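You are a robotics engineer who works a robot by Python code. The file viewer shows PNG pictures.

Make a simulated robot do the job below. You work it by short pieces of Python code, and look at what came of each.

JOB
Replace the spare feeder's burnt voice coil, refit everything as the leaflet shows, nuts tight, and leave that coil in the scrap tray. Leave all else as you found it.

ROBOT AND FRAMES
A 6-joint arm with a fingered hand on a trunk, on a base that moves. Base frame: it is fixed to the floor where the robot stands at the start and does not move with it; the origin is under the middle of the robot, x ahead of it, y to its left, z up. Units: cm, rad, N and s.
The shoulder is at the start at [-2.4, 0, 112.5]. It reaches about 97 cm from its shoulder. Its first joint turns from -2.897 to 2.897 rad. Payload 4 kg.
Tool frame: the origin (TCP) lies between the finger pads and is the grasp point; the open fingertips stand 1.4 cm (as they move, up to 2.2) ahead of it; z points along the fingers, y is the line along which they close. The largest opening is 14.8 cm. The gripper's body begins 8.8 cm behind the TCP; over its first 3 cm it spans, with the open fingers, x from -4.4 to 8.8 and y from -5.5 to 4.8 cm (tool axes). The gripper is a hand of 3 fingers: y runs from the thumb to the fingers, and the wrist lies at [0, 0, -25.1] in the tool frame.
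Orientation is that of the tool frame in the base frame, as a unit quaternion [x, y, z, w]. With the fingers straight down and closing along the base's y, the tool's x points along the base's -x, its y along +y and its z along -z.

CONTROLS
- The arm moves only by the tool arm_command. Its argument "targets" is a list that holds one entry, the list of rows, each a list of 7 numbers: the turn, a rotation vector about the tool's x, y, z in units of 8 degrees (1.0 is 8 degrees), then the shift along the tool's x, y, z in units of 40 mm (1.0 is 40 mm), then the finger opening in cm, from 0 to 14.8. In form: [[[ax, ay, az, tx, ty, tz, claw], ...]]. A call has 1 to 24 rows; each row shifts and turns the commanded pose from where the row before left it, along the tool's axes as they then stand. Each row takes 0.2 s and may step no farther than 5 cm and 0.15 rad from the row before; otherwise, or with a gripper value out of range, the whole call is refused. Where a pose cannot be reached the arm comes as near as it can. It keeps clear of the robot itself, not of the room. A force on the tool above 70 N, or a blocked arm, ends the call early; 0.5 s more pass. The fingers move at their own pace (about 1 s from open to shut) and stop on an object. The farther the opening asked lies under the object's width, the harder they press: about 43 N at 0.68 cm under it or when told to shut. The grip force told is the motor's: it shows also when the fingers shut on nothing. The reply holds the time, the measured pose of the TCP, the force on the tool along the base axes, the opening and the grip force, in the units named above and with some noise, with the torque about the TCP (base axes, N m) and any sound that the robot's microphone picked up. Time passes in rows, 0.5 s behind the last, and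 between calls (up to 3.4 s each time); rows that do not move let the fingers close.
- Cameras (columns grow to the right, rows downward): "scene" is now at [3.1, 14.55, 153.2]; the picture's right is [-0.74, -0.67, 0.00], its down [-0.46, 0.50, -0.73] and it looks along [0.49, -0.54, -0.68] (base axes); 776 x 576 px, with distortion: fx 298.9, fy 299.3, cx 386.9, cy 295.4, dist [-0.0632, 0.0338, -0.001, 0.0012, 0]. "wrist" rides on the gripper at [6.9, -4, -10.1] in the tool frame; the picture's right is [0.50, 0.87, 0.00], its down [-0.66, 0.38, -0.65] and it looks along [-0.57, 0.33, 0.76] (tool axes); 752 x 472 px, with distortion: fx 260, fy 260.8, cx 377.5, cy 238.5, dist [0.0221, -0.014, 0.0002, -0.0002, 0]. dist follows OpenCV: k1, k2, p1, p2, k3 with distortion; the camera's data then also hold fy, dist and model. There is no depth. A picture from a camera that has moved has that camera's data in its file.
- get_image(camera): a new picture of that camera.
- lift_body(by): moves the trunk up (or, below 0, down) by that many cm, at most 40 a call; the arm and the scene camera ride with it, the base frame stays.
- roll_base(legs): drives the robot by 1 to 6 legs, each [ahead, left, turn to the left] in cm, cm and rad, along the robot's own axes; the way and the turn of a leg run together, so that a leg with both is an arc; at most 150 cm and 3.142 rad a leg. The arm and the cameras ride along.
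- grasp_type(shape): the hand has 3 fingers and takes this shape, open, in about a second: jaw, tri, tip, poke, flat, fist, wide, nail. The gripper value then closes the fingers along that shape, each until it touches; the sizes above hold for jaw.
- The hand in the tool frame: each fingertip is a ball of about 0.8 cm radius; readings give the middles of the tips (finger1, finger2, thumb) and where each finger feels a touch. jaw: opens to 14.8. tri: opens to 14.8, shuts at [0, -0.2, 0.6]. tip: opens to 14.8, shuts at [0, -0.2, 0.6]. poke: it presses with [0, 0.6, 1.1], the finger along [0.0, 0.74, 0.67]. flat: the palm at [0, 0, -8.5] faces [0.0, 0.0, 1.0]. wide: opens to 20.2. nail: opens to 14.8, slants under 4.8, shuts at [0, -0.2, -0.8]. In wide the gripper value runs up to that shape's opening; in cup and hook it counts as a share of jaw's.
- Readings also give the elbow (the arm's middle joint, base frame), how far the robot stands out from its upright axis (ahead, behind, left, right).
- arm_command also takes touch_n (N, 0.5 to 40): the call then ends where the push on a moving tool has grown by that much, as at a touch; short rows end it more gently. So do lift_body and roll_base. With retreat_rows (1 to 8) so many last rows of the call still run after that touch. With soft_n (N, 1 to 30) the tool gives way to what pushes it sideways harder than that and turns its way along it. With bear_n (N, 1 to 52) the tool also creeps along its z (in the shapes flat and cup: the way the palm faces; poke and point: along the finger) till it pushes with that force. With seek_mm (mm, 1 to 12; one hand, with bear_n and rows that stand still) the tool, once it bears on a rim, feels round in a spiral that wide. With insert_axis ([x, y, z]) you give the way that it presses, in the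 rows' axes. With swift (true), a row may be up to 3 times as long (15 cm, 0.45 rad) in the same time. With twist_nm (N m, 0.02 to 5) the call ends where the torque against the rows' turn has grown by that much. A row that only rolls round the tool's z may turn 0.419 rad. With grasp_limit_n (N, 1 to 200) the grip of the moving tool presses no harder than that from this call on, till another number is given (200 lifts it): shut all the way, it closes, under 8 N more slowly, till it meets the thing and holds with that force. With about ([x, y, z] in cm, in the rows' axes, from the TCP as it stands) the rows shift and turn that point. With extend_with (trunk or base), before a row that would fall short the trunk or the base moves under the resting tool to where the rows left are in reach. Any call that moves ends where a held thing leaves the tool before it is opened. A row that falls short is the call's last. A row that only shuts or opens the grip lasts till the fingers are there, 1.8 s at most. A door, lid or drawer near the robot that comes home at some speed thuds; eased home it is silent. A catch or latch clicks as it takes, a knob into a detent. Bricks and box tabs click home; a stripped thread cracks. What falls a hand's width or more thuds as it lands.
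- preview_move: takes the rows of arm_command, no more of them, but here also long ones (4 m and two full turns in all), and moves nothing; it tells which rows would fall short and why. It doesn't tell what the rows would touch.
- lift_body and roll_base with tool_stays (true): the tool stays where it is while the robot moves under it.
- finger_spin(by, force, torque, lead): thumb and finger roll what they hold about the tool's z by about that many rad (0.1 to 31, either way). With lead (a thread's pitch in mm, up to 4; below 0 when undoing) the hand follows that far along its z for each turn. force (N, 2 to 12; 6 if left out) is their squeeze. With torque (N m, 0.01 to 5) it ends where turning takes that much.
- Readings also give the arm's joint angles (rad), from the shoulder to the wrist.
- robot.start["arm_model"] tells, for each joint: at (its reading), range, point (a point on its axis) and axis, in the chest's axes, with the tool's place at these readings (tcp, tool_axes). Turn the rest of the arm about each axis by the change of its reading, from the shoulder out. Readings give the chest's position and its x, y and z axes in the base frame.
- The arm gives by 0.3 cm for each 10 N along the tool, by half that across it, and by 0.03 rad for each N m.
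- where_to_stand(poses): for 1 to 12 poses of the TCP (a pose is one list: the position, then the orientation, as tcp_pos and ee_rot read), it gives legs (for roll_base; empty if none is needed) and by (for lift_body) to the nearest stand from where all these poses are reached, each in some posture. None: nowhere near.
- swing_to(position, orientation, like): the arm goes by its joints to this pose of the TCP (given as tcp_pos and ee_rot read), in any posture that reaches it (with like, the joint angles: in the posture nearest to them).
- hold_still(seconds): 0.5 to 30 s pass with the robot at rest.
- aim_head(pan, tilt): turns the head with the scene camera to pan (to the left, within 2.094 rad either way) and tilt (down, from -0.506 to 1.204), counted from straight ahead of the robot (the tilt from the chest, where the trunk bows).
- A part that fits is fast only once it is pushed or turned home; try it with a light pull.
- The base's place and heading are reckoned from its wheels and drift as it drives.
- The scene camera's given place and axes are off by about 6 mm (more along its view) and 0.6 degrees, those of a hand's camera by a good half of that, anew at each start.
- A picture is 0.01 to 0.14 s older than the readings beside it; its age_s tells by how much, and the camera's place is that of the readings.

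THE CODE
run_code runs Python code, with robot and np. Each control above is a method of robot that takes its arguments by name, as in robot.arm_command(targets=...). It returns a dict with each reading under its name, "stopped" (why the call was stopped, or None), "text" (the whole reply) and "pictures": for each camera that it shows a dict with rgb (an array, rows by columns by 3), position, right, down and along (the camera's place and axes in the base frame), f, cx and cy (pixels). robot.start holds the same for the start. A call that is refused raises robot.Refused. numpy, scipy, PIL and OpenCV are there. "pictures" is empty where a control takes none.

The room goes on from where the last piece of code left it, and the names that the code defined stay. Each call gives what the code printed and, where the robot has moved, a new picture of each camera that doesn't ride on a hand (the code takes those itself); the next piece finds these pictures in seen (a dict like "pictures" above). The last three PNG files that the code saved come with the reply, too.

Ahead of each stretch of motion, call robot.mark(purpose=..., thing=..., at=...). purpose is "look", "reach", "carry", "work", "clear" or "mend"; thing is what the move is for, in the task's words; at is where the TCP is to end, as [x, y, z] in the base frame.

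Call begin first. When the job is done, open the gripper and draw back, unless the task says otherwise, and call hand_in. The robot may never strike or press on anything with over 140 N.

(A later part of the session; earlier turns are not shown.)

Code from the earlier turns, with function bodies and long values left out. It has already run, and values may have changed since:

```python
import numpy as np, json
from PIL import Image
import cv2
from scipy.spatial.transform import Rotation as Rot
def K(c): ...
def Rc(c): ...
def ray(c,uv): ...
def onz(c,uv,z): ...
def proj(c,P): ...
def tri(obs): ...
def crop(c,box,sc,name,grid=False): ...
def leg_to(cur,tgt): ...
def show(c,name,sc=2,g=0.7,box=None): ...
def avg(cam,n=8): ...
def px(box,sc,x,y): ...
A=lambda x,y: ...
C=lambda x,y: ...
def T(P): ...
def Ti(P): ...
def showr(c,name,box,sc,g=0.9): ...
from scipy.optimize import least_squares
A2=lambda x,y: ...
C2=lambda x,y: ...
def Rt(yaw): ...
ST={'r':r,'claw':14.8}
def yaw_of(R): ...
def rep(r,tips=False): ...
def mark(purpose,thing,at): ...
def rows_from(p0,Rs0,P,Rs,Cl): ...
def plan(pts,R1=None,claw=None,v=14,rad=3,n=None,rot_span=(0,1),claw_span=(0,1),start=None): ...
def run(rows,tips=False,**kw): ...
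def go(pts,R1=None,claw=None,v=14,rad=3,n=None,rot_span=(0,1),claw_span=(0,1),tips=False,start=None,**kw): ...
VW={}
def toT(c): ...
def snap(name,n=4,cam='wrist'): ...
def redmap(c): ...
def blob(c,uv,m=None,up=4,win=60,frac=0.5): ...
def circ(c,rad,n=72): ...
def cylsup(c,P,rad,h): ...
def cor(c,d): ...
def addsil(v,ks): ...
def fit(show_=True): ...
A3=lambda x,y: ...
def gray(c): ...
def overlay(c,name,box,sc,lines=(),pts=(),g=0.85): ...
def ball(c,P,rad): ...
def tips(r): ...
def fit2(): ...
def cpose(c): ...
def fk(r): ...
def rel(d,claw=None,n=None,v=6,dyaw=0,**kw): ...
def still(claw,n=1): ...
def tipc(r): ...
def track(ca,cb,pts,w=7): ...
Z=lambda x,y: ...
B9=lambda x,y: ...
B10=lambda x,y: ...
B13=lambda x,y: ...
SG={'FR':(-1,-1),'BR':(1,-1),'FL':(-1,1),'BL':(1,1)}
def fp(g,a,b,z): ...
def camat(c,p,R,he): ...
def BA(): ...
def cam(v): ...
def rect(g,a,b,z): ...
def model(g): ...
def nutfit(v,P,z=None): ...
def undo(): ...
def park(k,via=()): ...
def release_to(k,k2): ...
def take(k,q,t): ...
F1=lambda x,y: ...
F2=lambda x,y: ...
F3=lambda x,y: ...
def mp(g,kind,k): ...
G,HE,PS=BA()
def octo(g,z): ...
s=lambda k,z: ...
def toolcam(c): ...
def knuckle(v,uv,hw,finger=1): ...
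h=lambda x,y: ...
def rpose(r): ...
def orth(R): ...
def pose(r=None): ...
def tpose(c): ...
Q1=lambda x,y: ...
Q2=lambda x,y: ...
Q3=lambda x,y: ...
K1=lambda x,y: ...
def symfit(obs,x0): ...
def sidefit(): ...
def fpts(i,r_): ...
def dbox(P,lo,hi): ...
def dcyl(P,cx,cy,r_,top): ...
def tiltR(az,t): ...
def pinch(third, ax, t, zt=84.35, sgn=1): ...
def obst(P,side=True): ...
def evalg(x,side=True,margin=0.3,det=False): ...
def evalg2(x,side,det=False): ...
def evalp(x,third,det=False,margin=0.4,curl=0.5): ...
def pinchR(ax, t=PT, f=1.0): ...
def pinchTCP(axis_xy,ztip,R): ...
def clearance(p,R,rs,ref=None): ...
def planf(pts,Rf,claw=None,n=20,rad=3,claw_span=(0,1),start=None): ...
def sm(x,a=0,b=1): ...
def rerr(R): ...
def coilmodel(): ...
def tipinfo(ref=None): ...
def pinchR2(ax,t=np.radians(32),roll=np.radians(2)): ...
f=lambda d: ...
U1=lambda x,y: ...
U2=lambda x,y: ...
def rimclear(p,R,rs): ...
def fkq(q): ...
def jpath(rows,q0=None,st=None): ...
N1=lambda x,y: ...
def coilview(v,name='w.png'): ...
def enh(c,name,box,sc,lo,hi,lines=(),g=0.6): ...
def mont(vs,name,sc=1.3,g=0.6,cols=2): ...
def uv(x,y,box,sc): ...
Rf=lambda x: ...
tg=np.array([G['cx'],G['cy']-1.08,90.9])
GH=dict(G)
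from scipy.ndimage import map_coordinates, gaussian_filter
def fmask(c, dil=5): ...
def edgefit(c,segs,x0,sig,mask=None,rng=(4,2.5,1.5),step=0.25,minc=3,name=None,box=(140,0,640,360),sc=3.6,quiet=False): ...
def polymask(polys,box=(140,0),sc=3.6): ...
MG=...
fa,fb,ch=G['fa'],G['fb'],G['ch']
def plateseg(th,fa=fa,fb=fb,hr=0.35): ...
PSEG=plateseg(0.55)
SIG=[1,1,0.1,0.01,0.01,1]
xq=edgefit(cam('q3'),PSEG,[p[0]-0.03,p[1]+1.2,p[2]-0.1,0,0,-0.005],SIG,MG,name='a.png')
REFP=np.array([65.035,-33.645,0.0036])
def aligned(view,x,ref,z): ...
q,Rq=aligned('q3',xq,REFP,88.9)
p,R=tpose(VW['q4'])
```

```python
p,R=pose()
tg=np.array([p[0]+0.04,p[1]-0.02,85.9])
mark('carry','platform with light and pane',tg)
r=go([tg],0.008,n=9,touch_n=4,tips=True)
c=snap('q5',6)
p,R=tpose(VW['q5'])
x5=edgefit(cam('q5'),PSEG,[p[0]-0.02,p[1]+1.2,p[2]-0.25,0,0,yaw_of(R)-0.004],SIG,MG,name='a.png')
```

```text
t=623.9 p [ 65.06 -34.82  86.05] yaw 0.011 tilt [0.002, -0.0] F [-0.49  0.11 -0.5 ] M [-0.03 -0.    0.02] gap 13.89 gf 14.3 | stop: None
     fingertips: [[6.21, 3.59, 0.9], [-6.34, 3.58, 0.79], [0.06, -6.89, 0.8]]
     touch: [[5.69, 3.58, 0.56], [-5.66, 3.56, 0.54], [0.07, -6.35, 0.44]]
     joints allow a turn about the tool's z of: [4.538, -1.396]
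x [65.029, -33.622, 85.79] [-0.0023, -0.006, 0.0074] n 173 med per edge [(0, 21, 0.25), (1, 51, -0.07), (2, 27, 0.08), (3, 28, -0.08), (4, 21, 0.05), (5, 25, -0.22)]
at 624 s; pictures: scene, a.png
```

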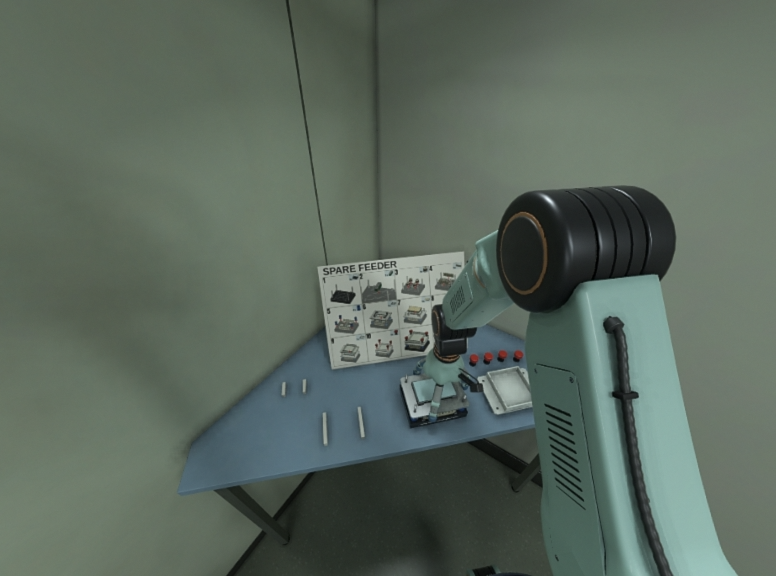

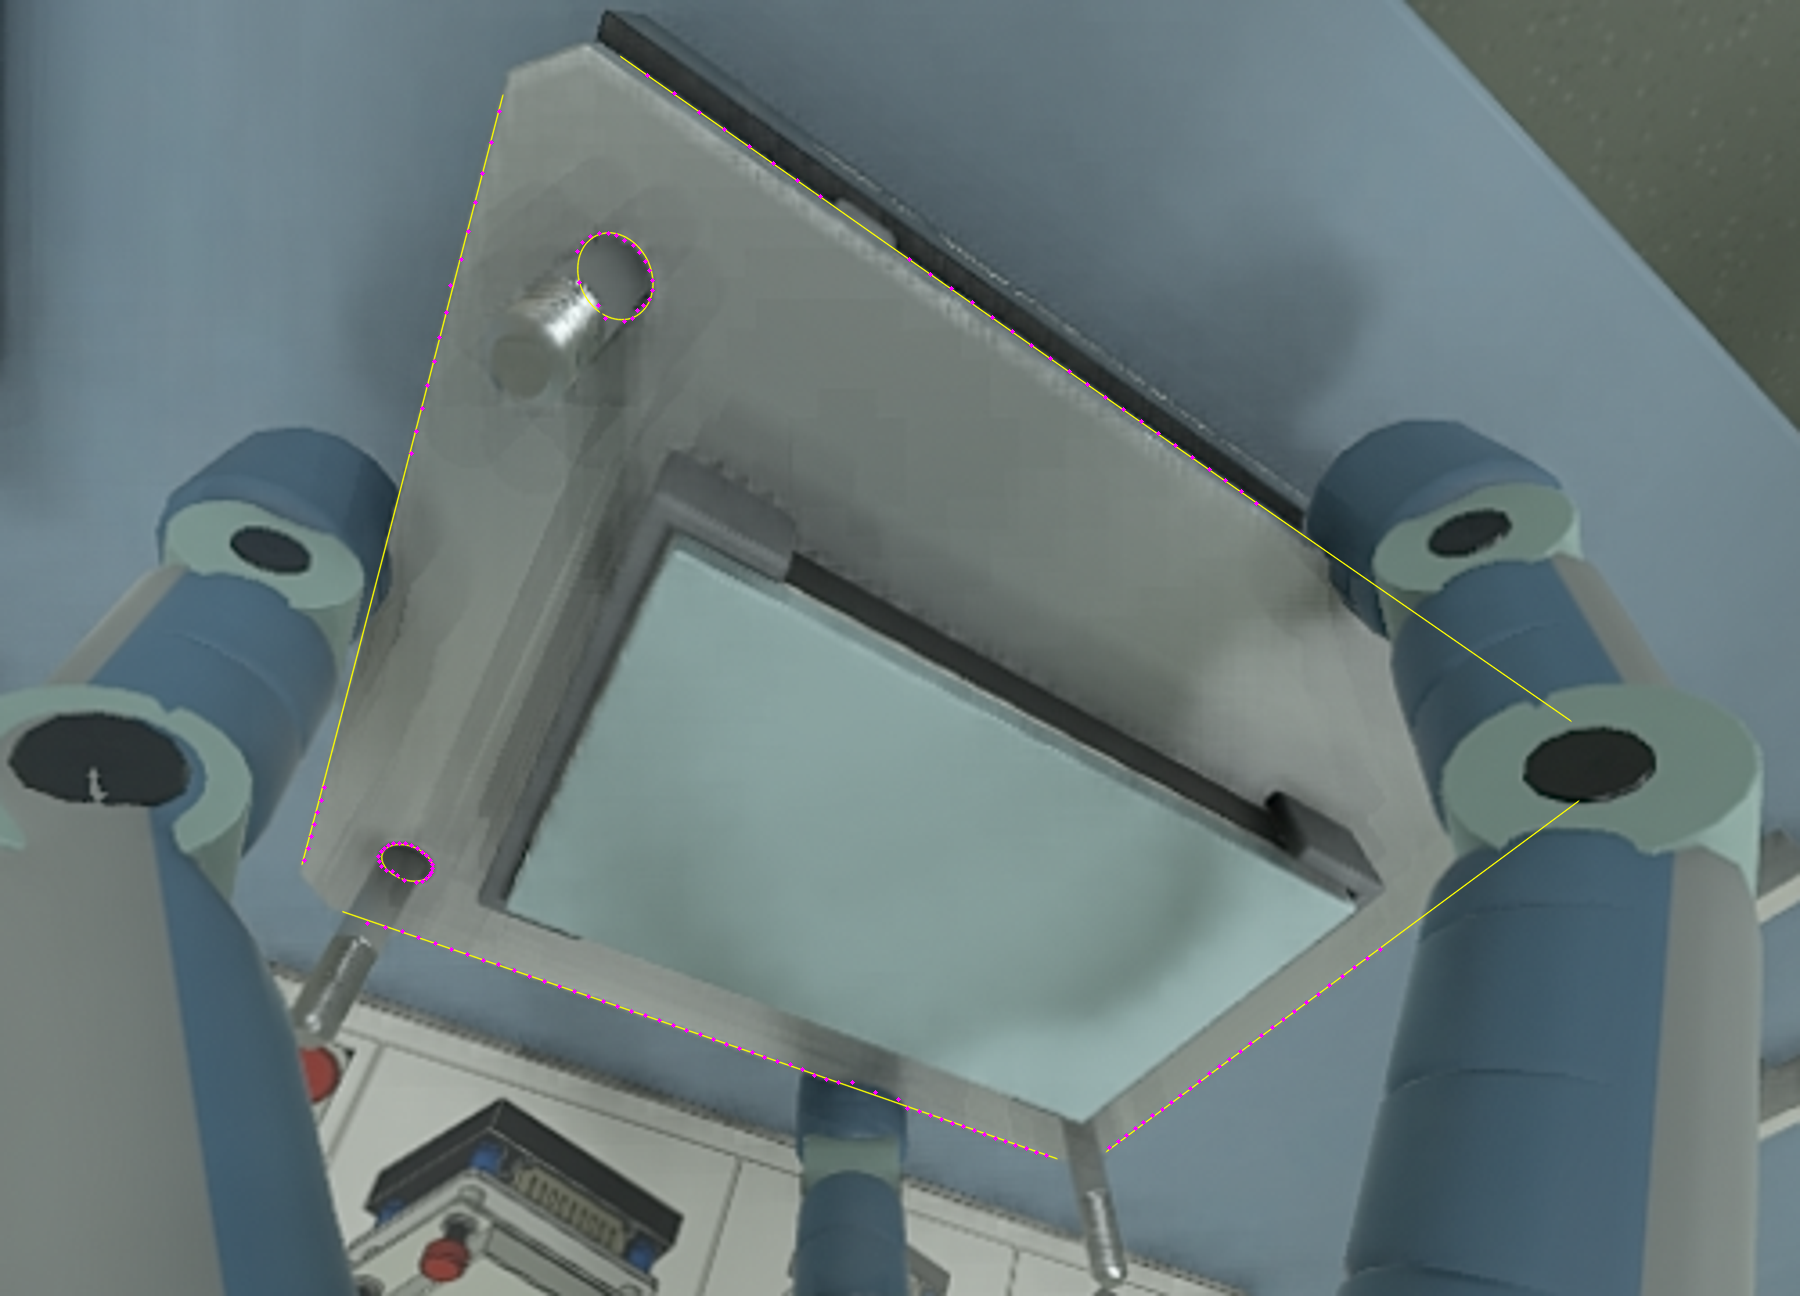

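```python
for v in ['t1','t2','t3','t4','t5','t6','t7']:
    p,R=tpose(VW[v]); print(v,p,'%.4f'%yaw_of(R),VW[v]['r']['finger_gap'],[l for l in VW[v]['r']['text'].split('\n') if l.startswith('touch')])
mont(['t2','t4','t6','t7'],'a.png')
TSEG=plateseg(0.35)
for v,x0,m in [('t1',[G['cx'],G['cy'],87.7,0,0,0.004],None),('t2',[G['cx'],G['cy'],87.7,0,0,0.004],MG),('t3',[G['cx'],G['cy'],87.7,0,0,0.004],MG),('t7',[63.27,-55.53,81.95,0,0,0.004],MG)]:
    print(v,end=' '); x=edgefit(cam(v),TSEG,x0,SIG,m,name={'t2':'b.png','t7':'w.png'}.get(v))
```

```text
t1 [ 64.96 -34.61  91.96] 0.0015 14.7 []
t2 [ 65.1  -34.44  87.92] 0.0036 14.7 []
t3 [ 65.09 -34.48  87.91] 0.0043 13.25 ['touch: [[5.63, 3.41, 0.56], [-5.66, 3.53, 0.33], [-0.01, -6.59, 0.26]]']
t4 [ 65.05 -34.49  92.51] 0.0033 13.21 ['touch: [[5.71, 3.59, 0.44], [-5.72, 3.77, 0.43], [-0.04, -6.34, 0.42]]']
t5 [ 63.34 -56.51  83.08] 0.0040 13.27 ['touch: [[5.77, 3.58, 0.4], [-5.64, 3.6, 0.4], [-0.02, -6.44, 0.39]]']
t6 [ 63.31 -56.52  82.13] 0.0037 13.24 ['touch: [[5.74, 3.58, 0.43], [-5.69, 3.74, 0.38], [-0.03, -6.44, 0.28]]']
t7 [ 63.25 -56.55  82.15] 0.0047 14.7 []
t1 x [65.025, -33.638, 87.756] [-0.0037, -0.0006, 0.0036] n 208 med per edge [(0, 40, 0.04), (1, 36, -0.13), (2, 40, 0.0), (3, 54, -0.0), (4, 16, 0.05), (5, 22, -0.01)]
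t2 x [65.06, -33.614, 87.79] [-0.0022, -0.0009, 0.0051] n 144 med per edge [(0, 13, 0.14), (1, 37, 0.12), (2, 28, -0.0), (3, 27, -0.01), (4, 15, -0.02), (5, 24, 0.18)]
t3 x [65.086, -33.597, 87.806] [-0.003, -0.0029, 0.0039] n 137 med per edge [(0, 13, 0.08), (1, 23, 0.12), (2, 28, -0.02), (3, 32, -0.0), (4, 17, 0.04), (5, 24, -0.08)]
t7 x [63.213, -55.424, 82.03] [-0.0052, 0.0022, 0.0039] n 159 med per edge [(0, 18, 0.29), (1, 31, -0.06), (2, 27, -0.02), (3, 31, -0.1), (4, 26, -0.31), (5, 26, -0.02)]
at 624 s; pictures: a.png, b.png, w.png
```

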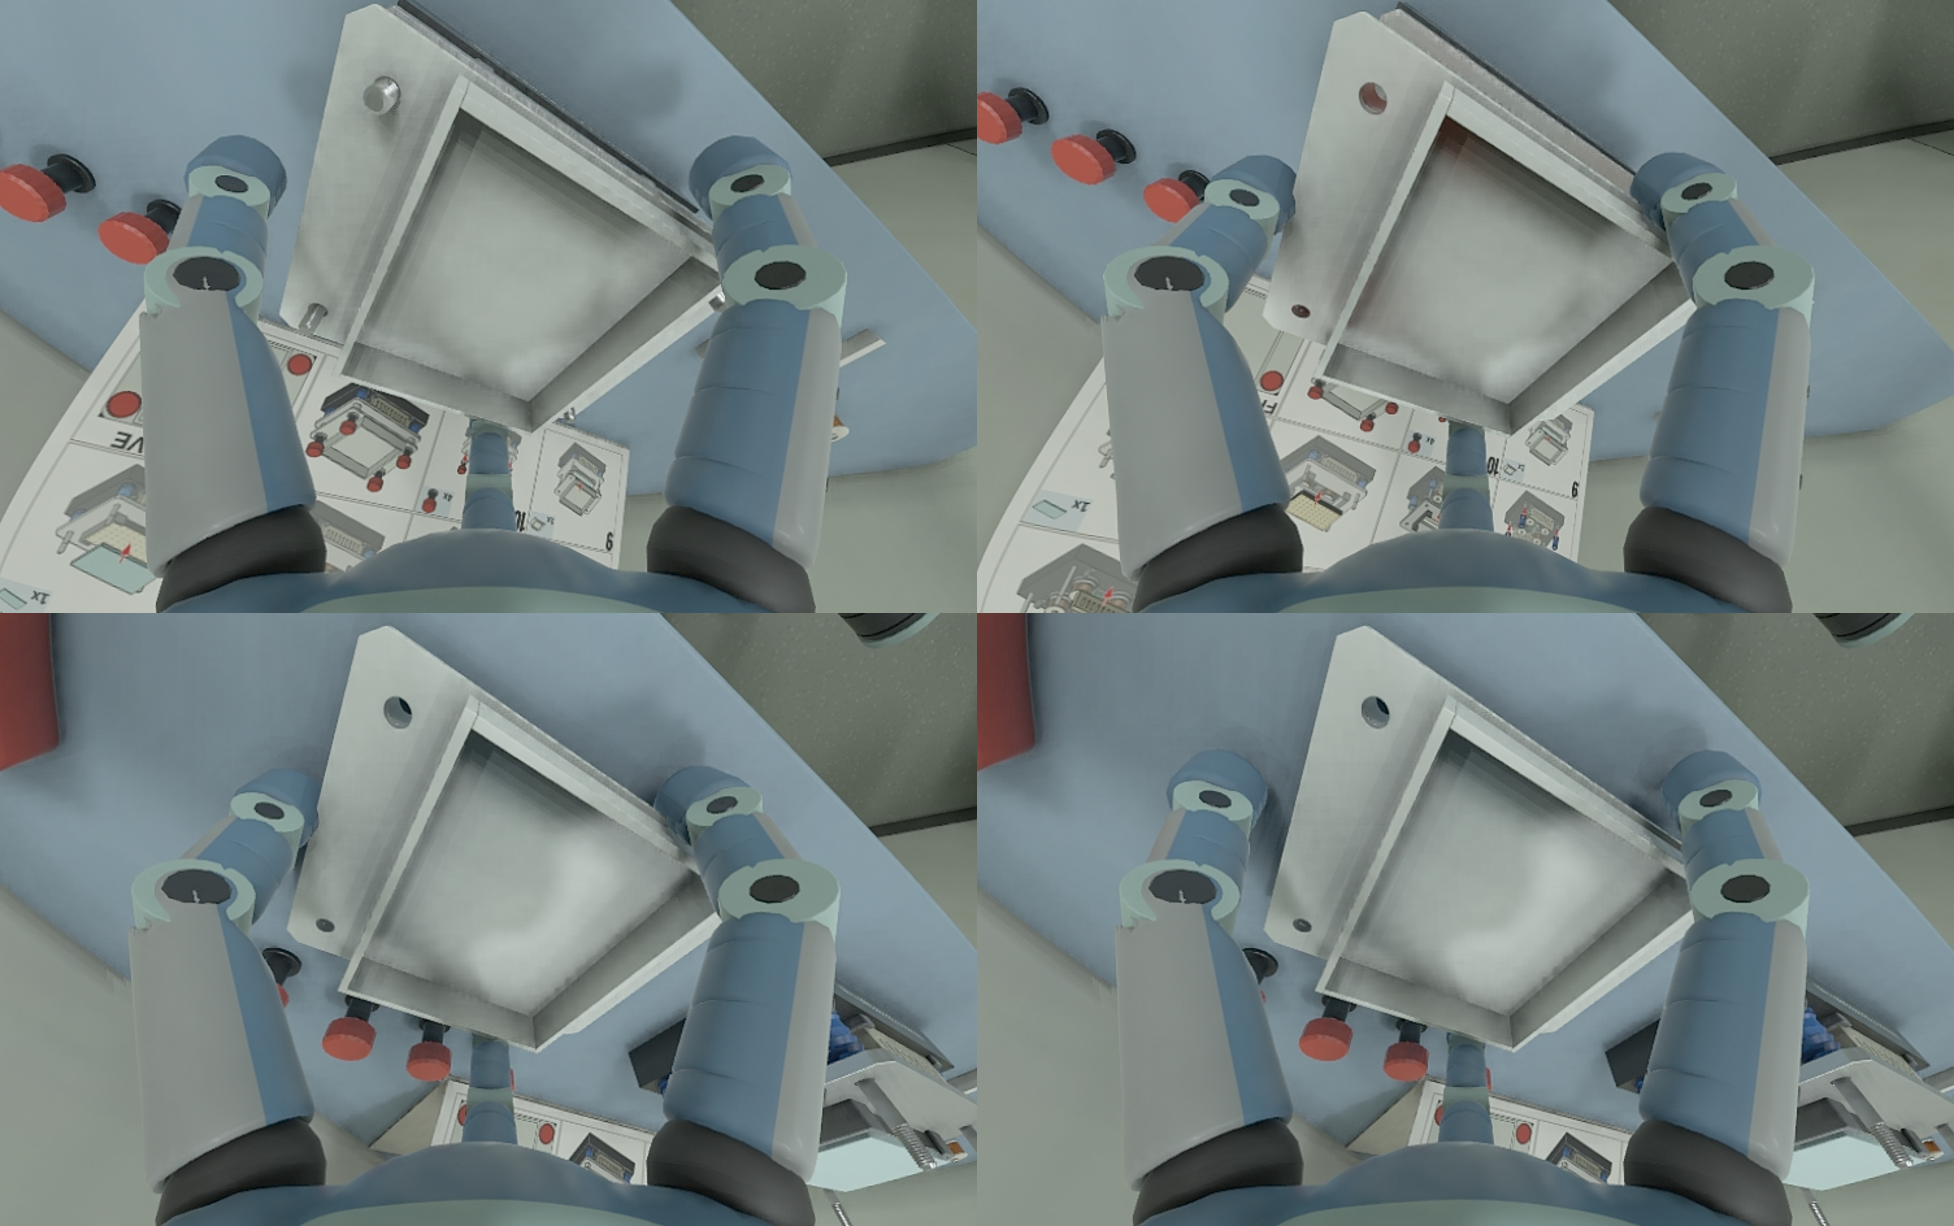

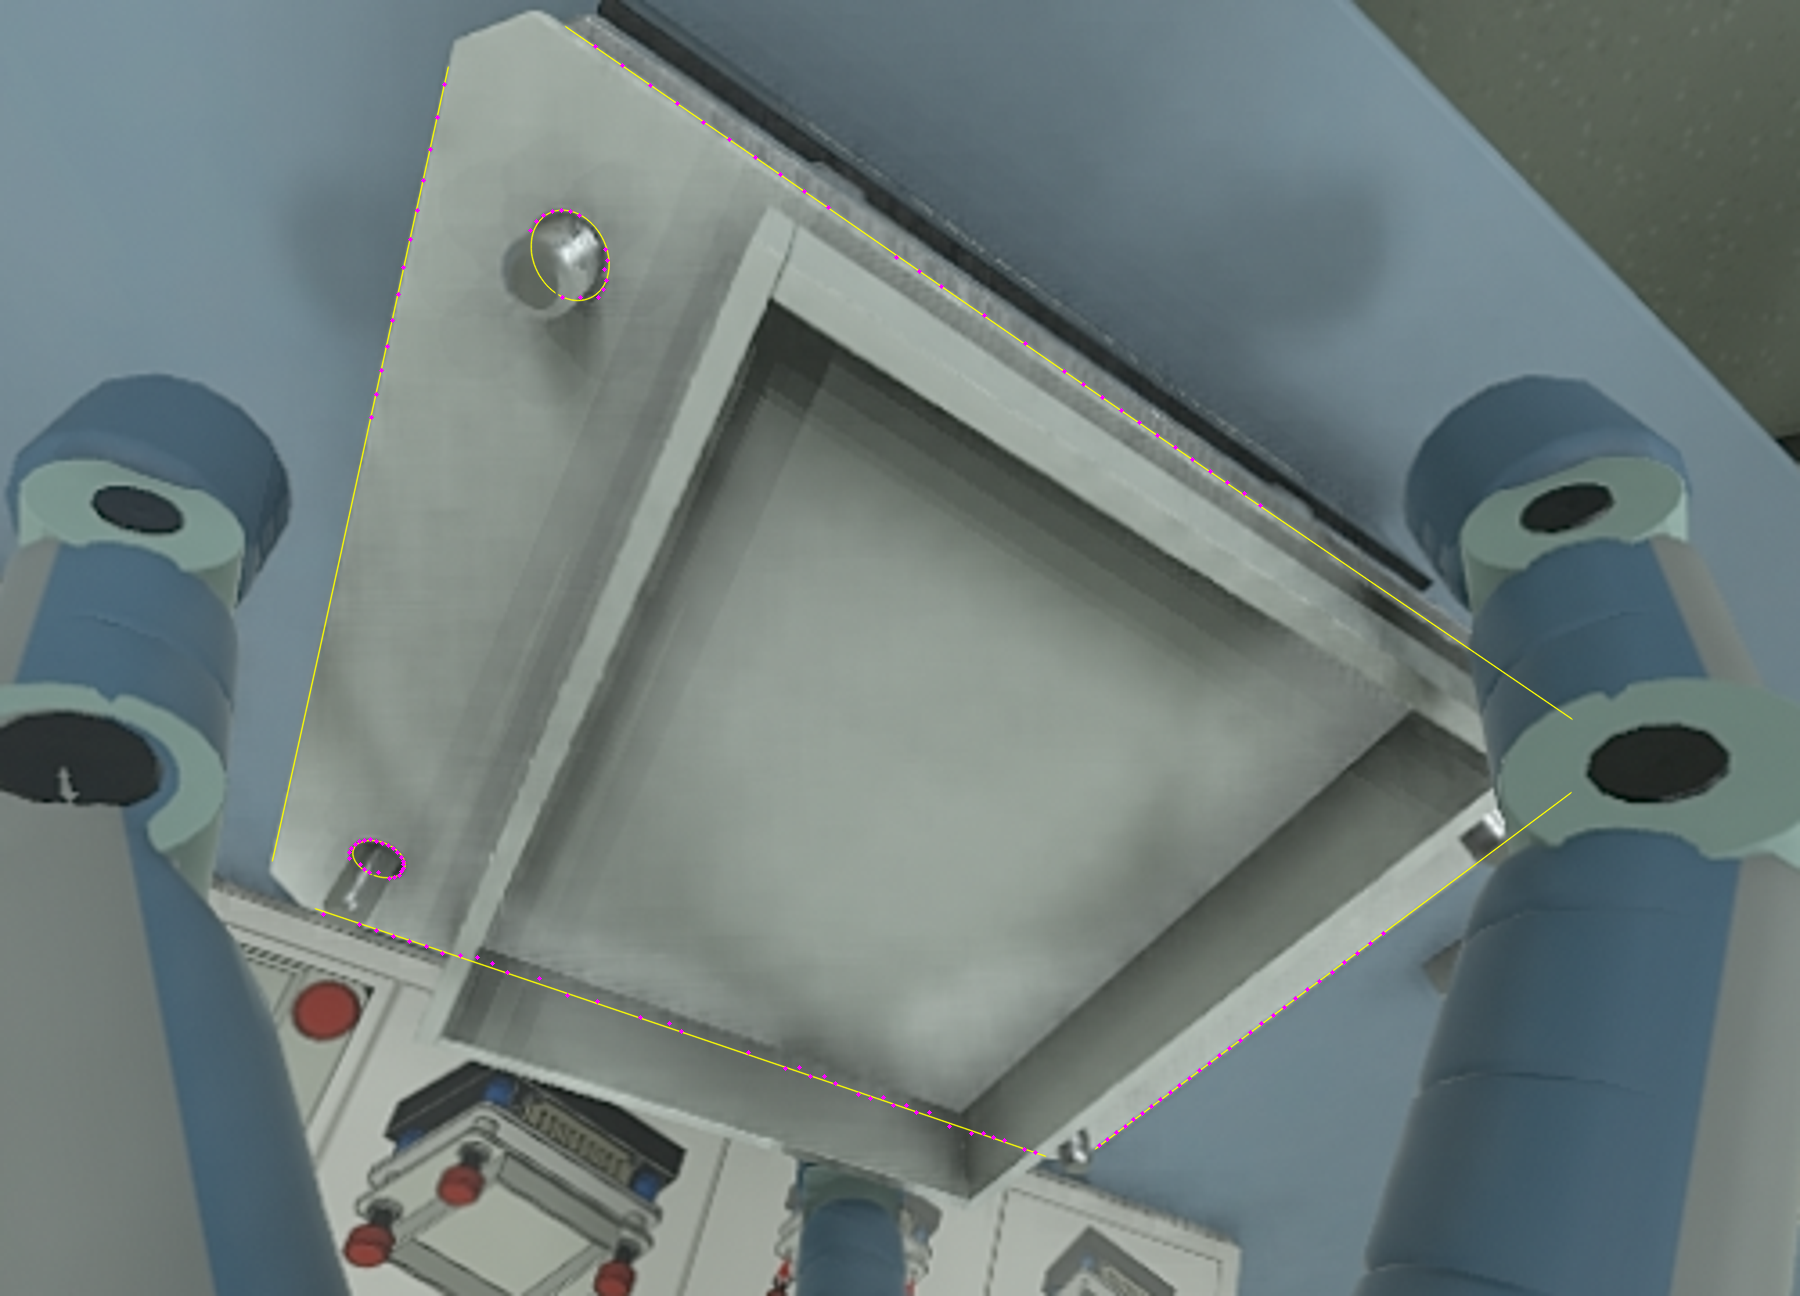

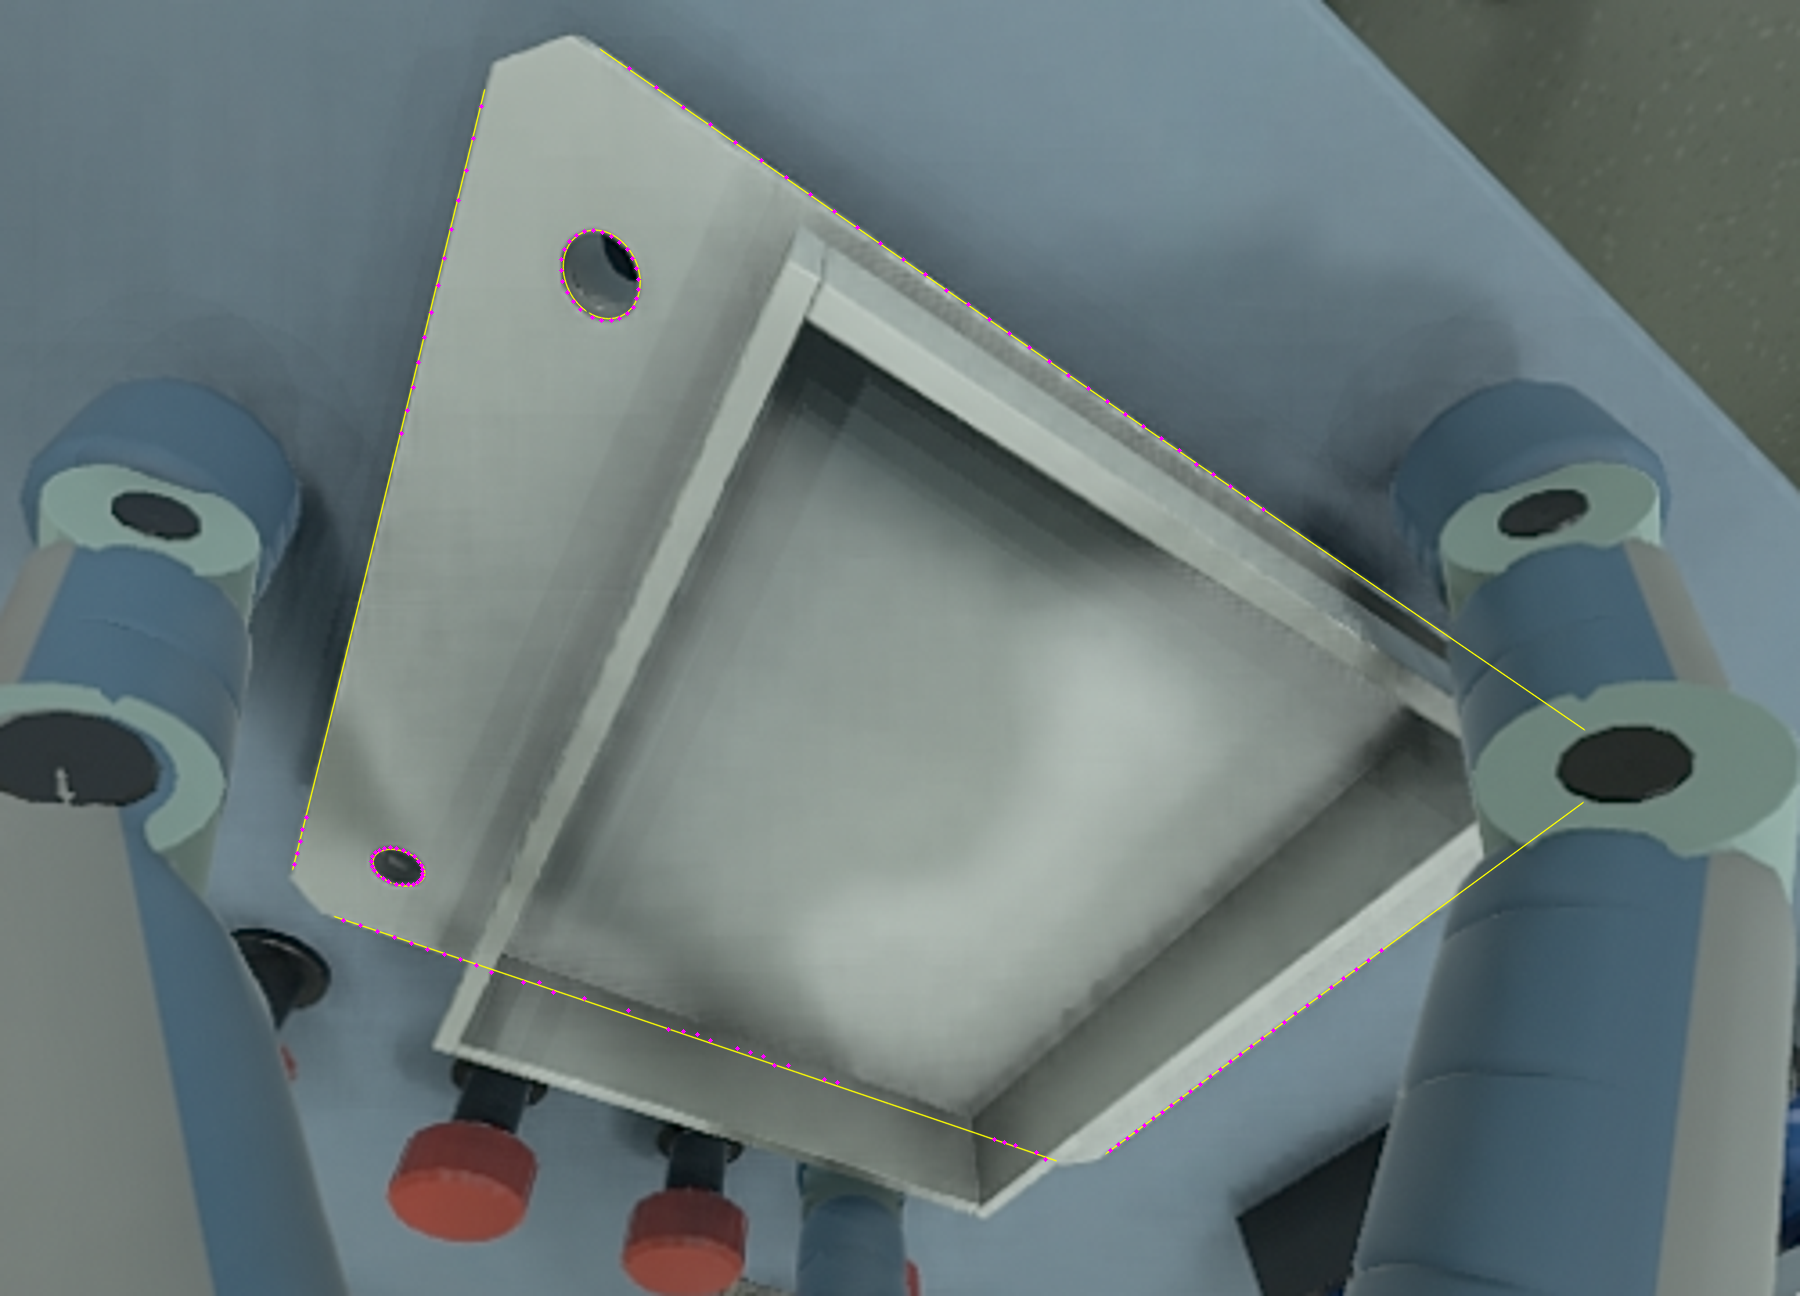

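```python
p,R=pose()
mark('clear','platform with light and pane',p)
r=run([[0.,0,0,0,0,0,c_] for c_ in (13.6,14.4,14.8)])
c=snap('q6',6)
x6=edgefit(cam('q6'),PSEG,x5,SIG,MG)
x2=edgefit(cam('p2'),PSEG,[G['cx'],G['cy'],85.8,0,0,0.004],SIG,MG)
# pane corners from p2, carried over into q6
B=(180,0)
pc=[onz(cam('p2'),uv(x,y,B,4),87.0) for x,y in [(533,598),(1318,1003),(1018,1248),(359,1012)]]
pc=np.array(pc); print(pc-[G['cx'],G['cy'],0])
overlay(cam('q6'),'a.png',(180,0,640,360),4,[np.r_[pc,pc[:1]]+np.r_[x6[:3]-x2[:3]]],g=0.7)
```

```text
t=625.4 p [ 65.11 -34.82  85.97] yaw 0.011 tilt [0.003, 0.001] F [1.33 0.94 0.8 ] M [ 0.06 -0.03 -0.03] gap 14.71 gf 0.1 | stop: None
     mean force: [0.11, 0.04, 0.37]
     touch: [[5.65, 3.71, 0.17], [-5.63, 3.66, 0.17], -]
     joints allow a turn about the tool's z of: [4.538, -1.396]
x [65.059, -33.63, 85.792] [-0.0026, -0.0077, 0.007] n 173 med per edge [(0, 20, 0.21), (1, 52, -0.03), (2, 27, 0.07), (3, 29, -0.05), (4, 20, 0.51), (5, 25, -0.22)]
x [65.046, -33.604, 85.762] [-0.0038, -0.0049, 0.0034] n 168 med per edge [(0, 12, 0.34), (1, 52, -0.04), (2, 29, 0.07), (3, 33, -0.12), (4, 22, -0.13), (5, 20, -0.09)]
[[-2.63 -4.73 87.  ]
 [-2.69  5.07 87.  ]
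 [ 3.07  5.14 87.  ]
 [ 3.15 -4.7  87.  ]]
at 625 s; pictures: scene, a.png
```

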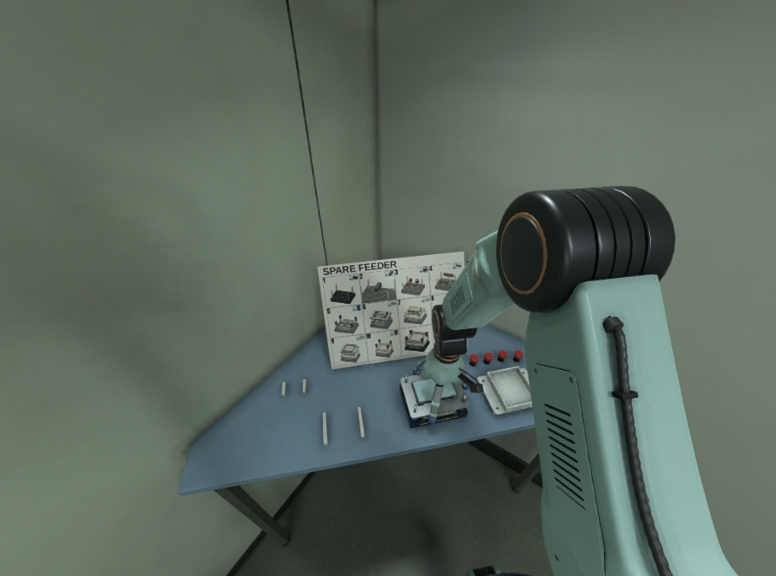

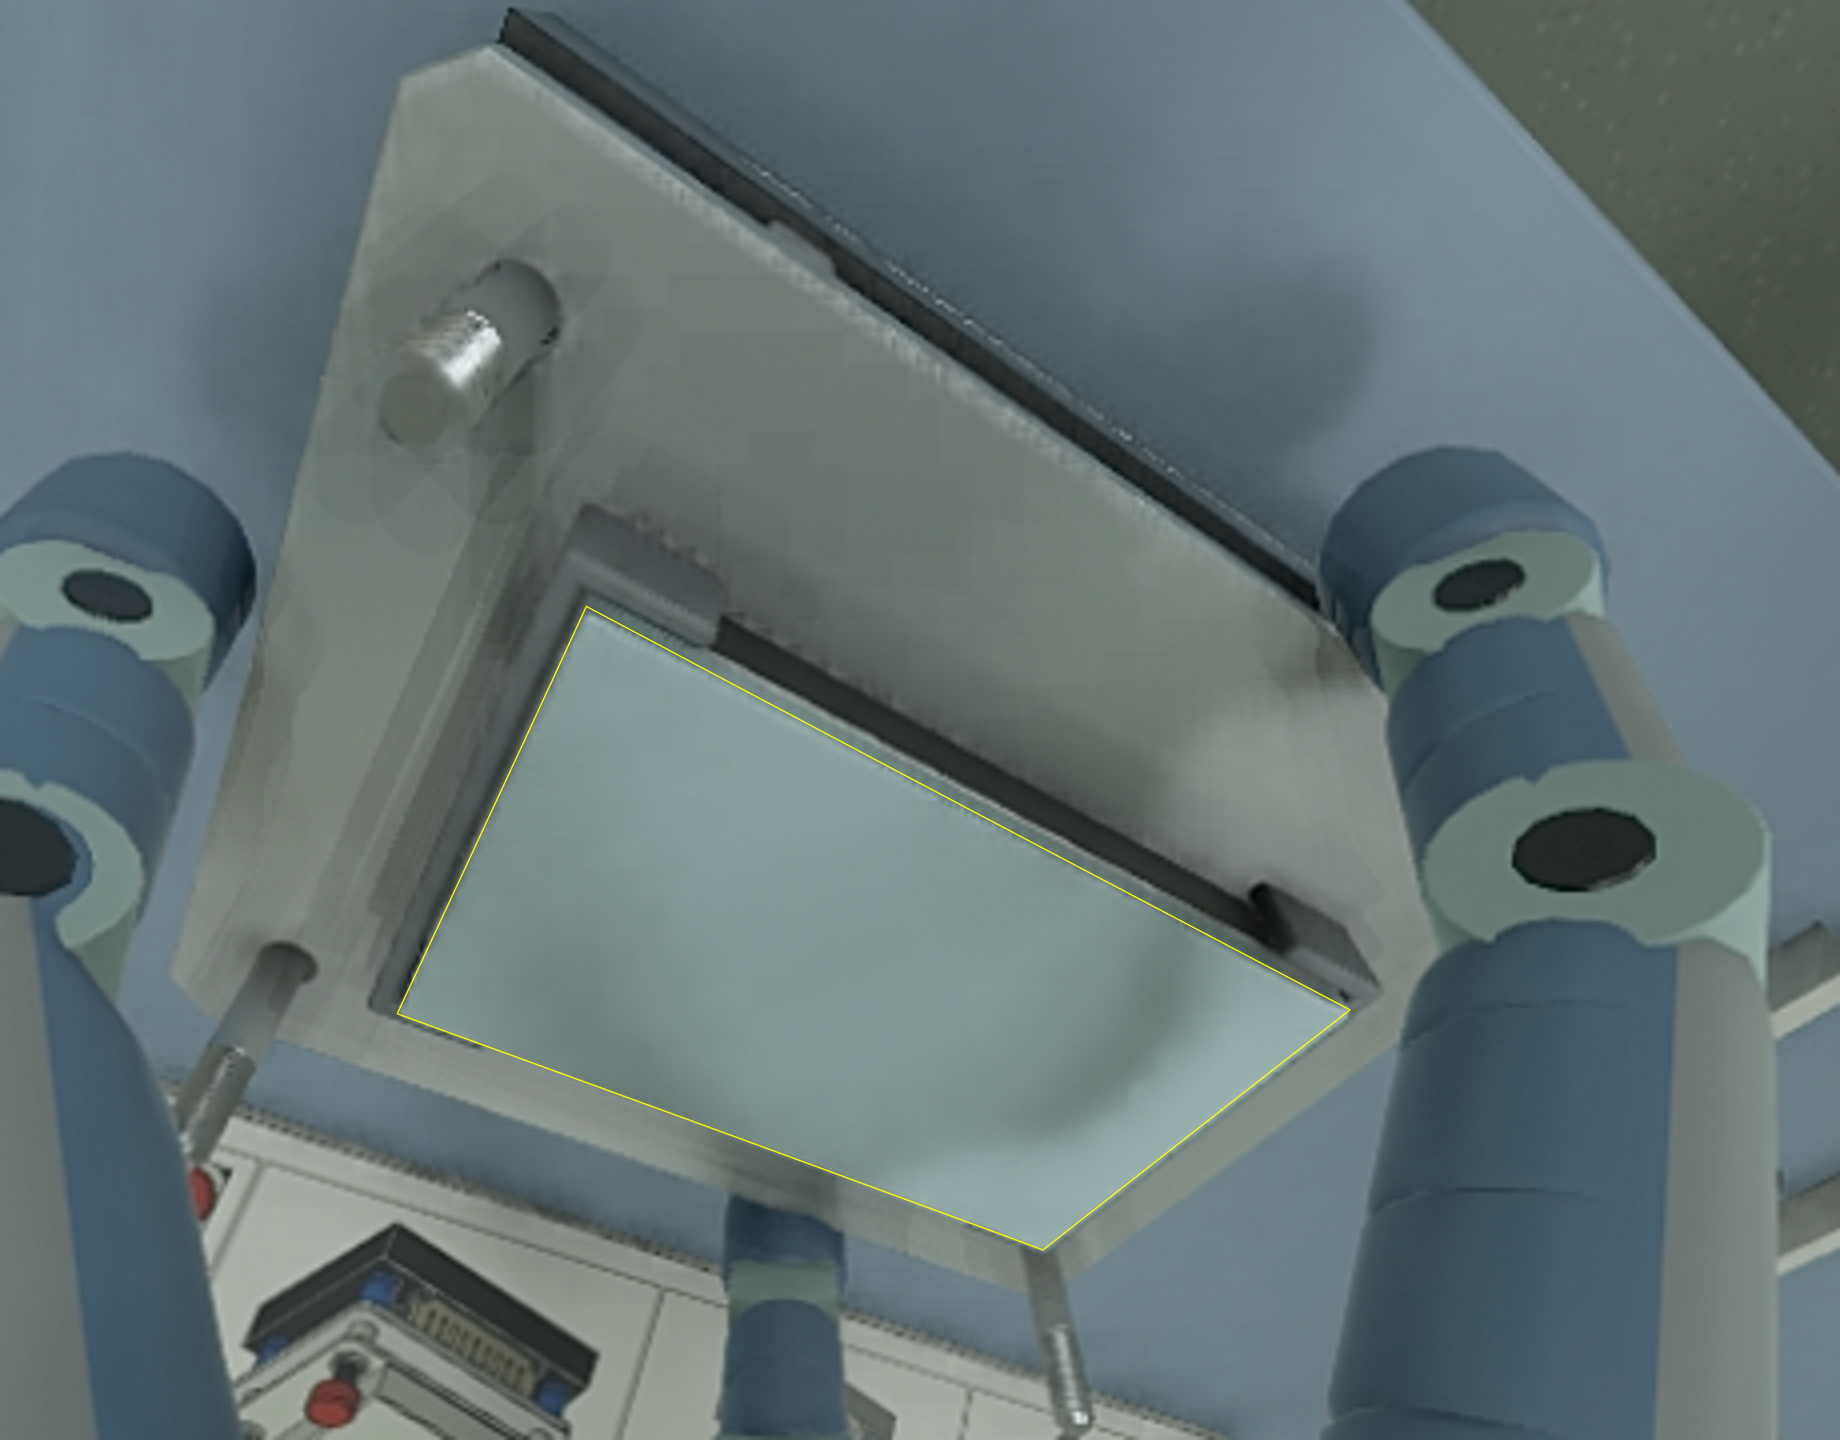

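```python
print([l for l in ST['r']['text'].split('\n') if l.startswith(('finger','touch'))])
r=robot.get_image(camera='wrist'); print(r['text'] if isinstance(r,dict) and 'text' in r else r.keys())
c=snap('q7',3); show(c,'a.png',2,0.7)
```

```text
['finger_gap: 14.71', 'fingertips: [[6.51, 3.67, 0.94], [-6.53, 3.71, 0.92], [0.01, -7.41, 0.95]]', 'touch: [[5.65, 3.71, 0.17], [-5.63, 3.66, 0.17], -]']
taken
at 625 s; pictures: a.png
```

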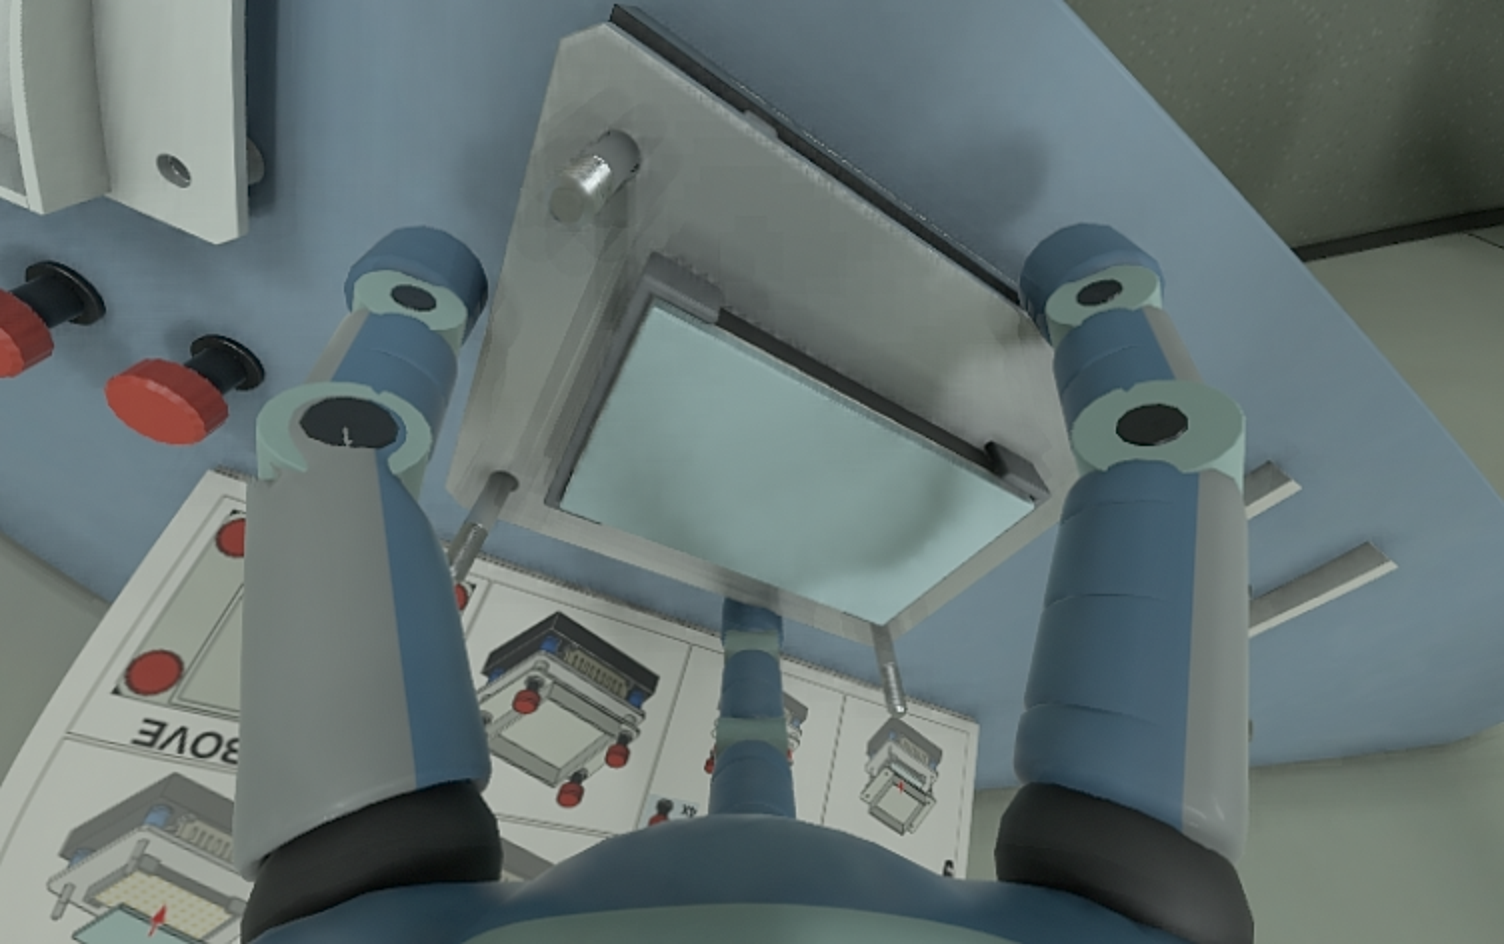

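```python
r=run(still(14.8,2),tips=True,grasp_limit_n=200)
```

```text
t=626.3 p [ 65.03 -34.83  85.89] yaw 0.010 tilt [0.0, -0.001] F [ 1.25 -0.09 -0.6 ] M [ 0.    0.01 -0.01] gap 14.68 gf 0.1 | stop: None
     mean force: [1.33, -0.04, -0.2]
     fingertips: [[6.51, 3.67, 0.94], [-6.42, 3.69, 0.85], [0.01, -7.41, 0.95]]
     touch: [[5.66, 3.71, 0.23], [-5.76, 3.74, 0.34], -]
     joints allow a turn about the tool's z of: [4.538, -1.396]
at 626 s; pictures: scene
```

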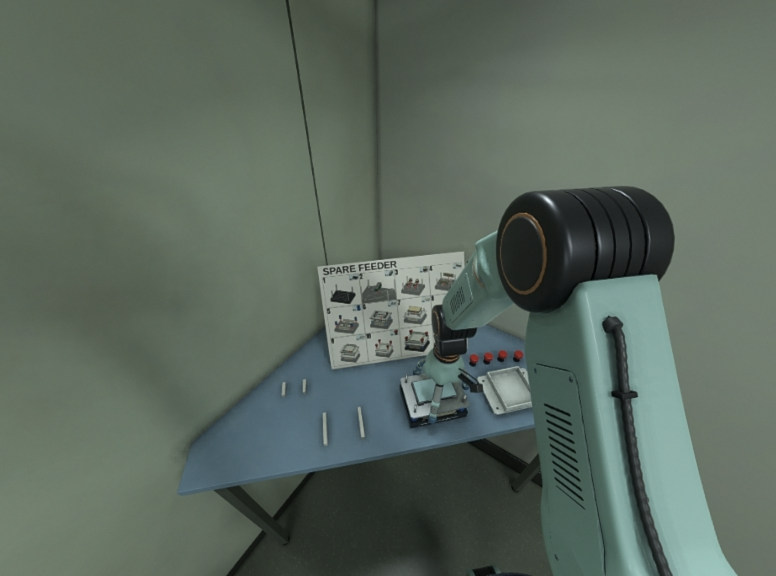

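```python
p,R=pose()
tg=p+[-0.03,0,3.0]
mark('clear','platform with light and pane',tg)
r=go([tg],0.006,14.8,n=6,touch_n=4,tips=True)
c=snap('q8',5)
x8=edgefit(cam('q8'),PSEG,x6,SIG,None,name='a.png')
```

```text
t=628.0 p [ 65.   -34.8   88.83] yaw 0.002 tilt [0.003, 0.001] F [-0.11 -0.71  0.  ] M [-0.01  0.04  0.02] gap 14.78 gf 0.0 | stop: None
     fingertips: [[7.02, 4.05, 0.7], [-7.07, 4.07, 0.56], [0.02, -8.25, 0.7]]
     joints allow a turn about the tool's z of: [4.538, -1.396]
x [65.002, -33.623, 85.735] [-0.0056, -0.0058, 0.006] n 226 med per edge [(0, 40, 0.15), (1, 54, -0.07), (2, 37, 0.07), (3, 52, -0.04), (4, 21, 0.11), (5, 22, -0.01)]
at 628 s; pictures: scene, a.png
```

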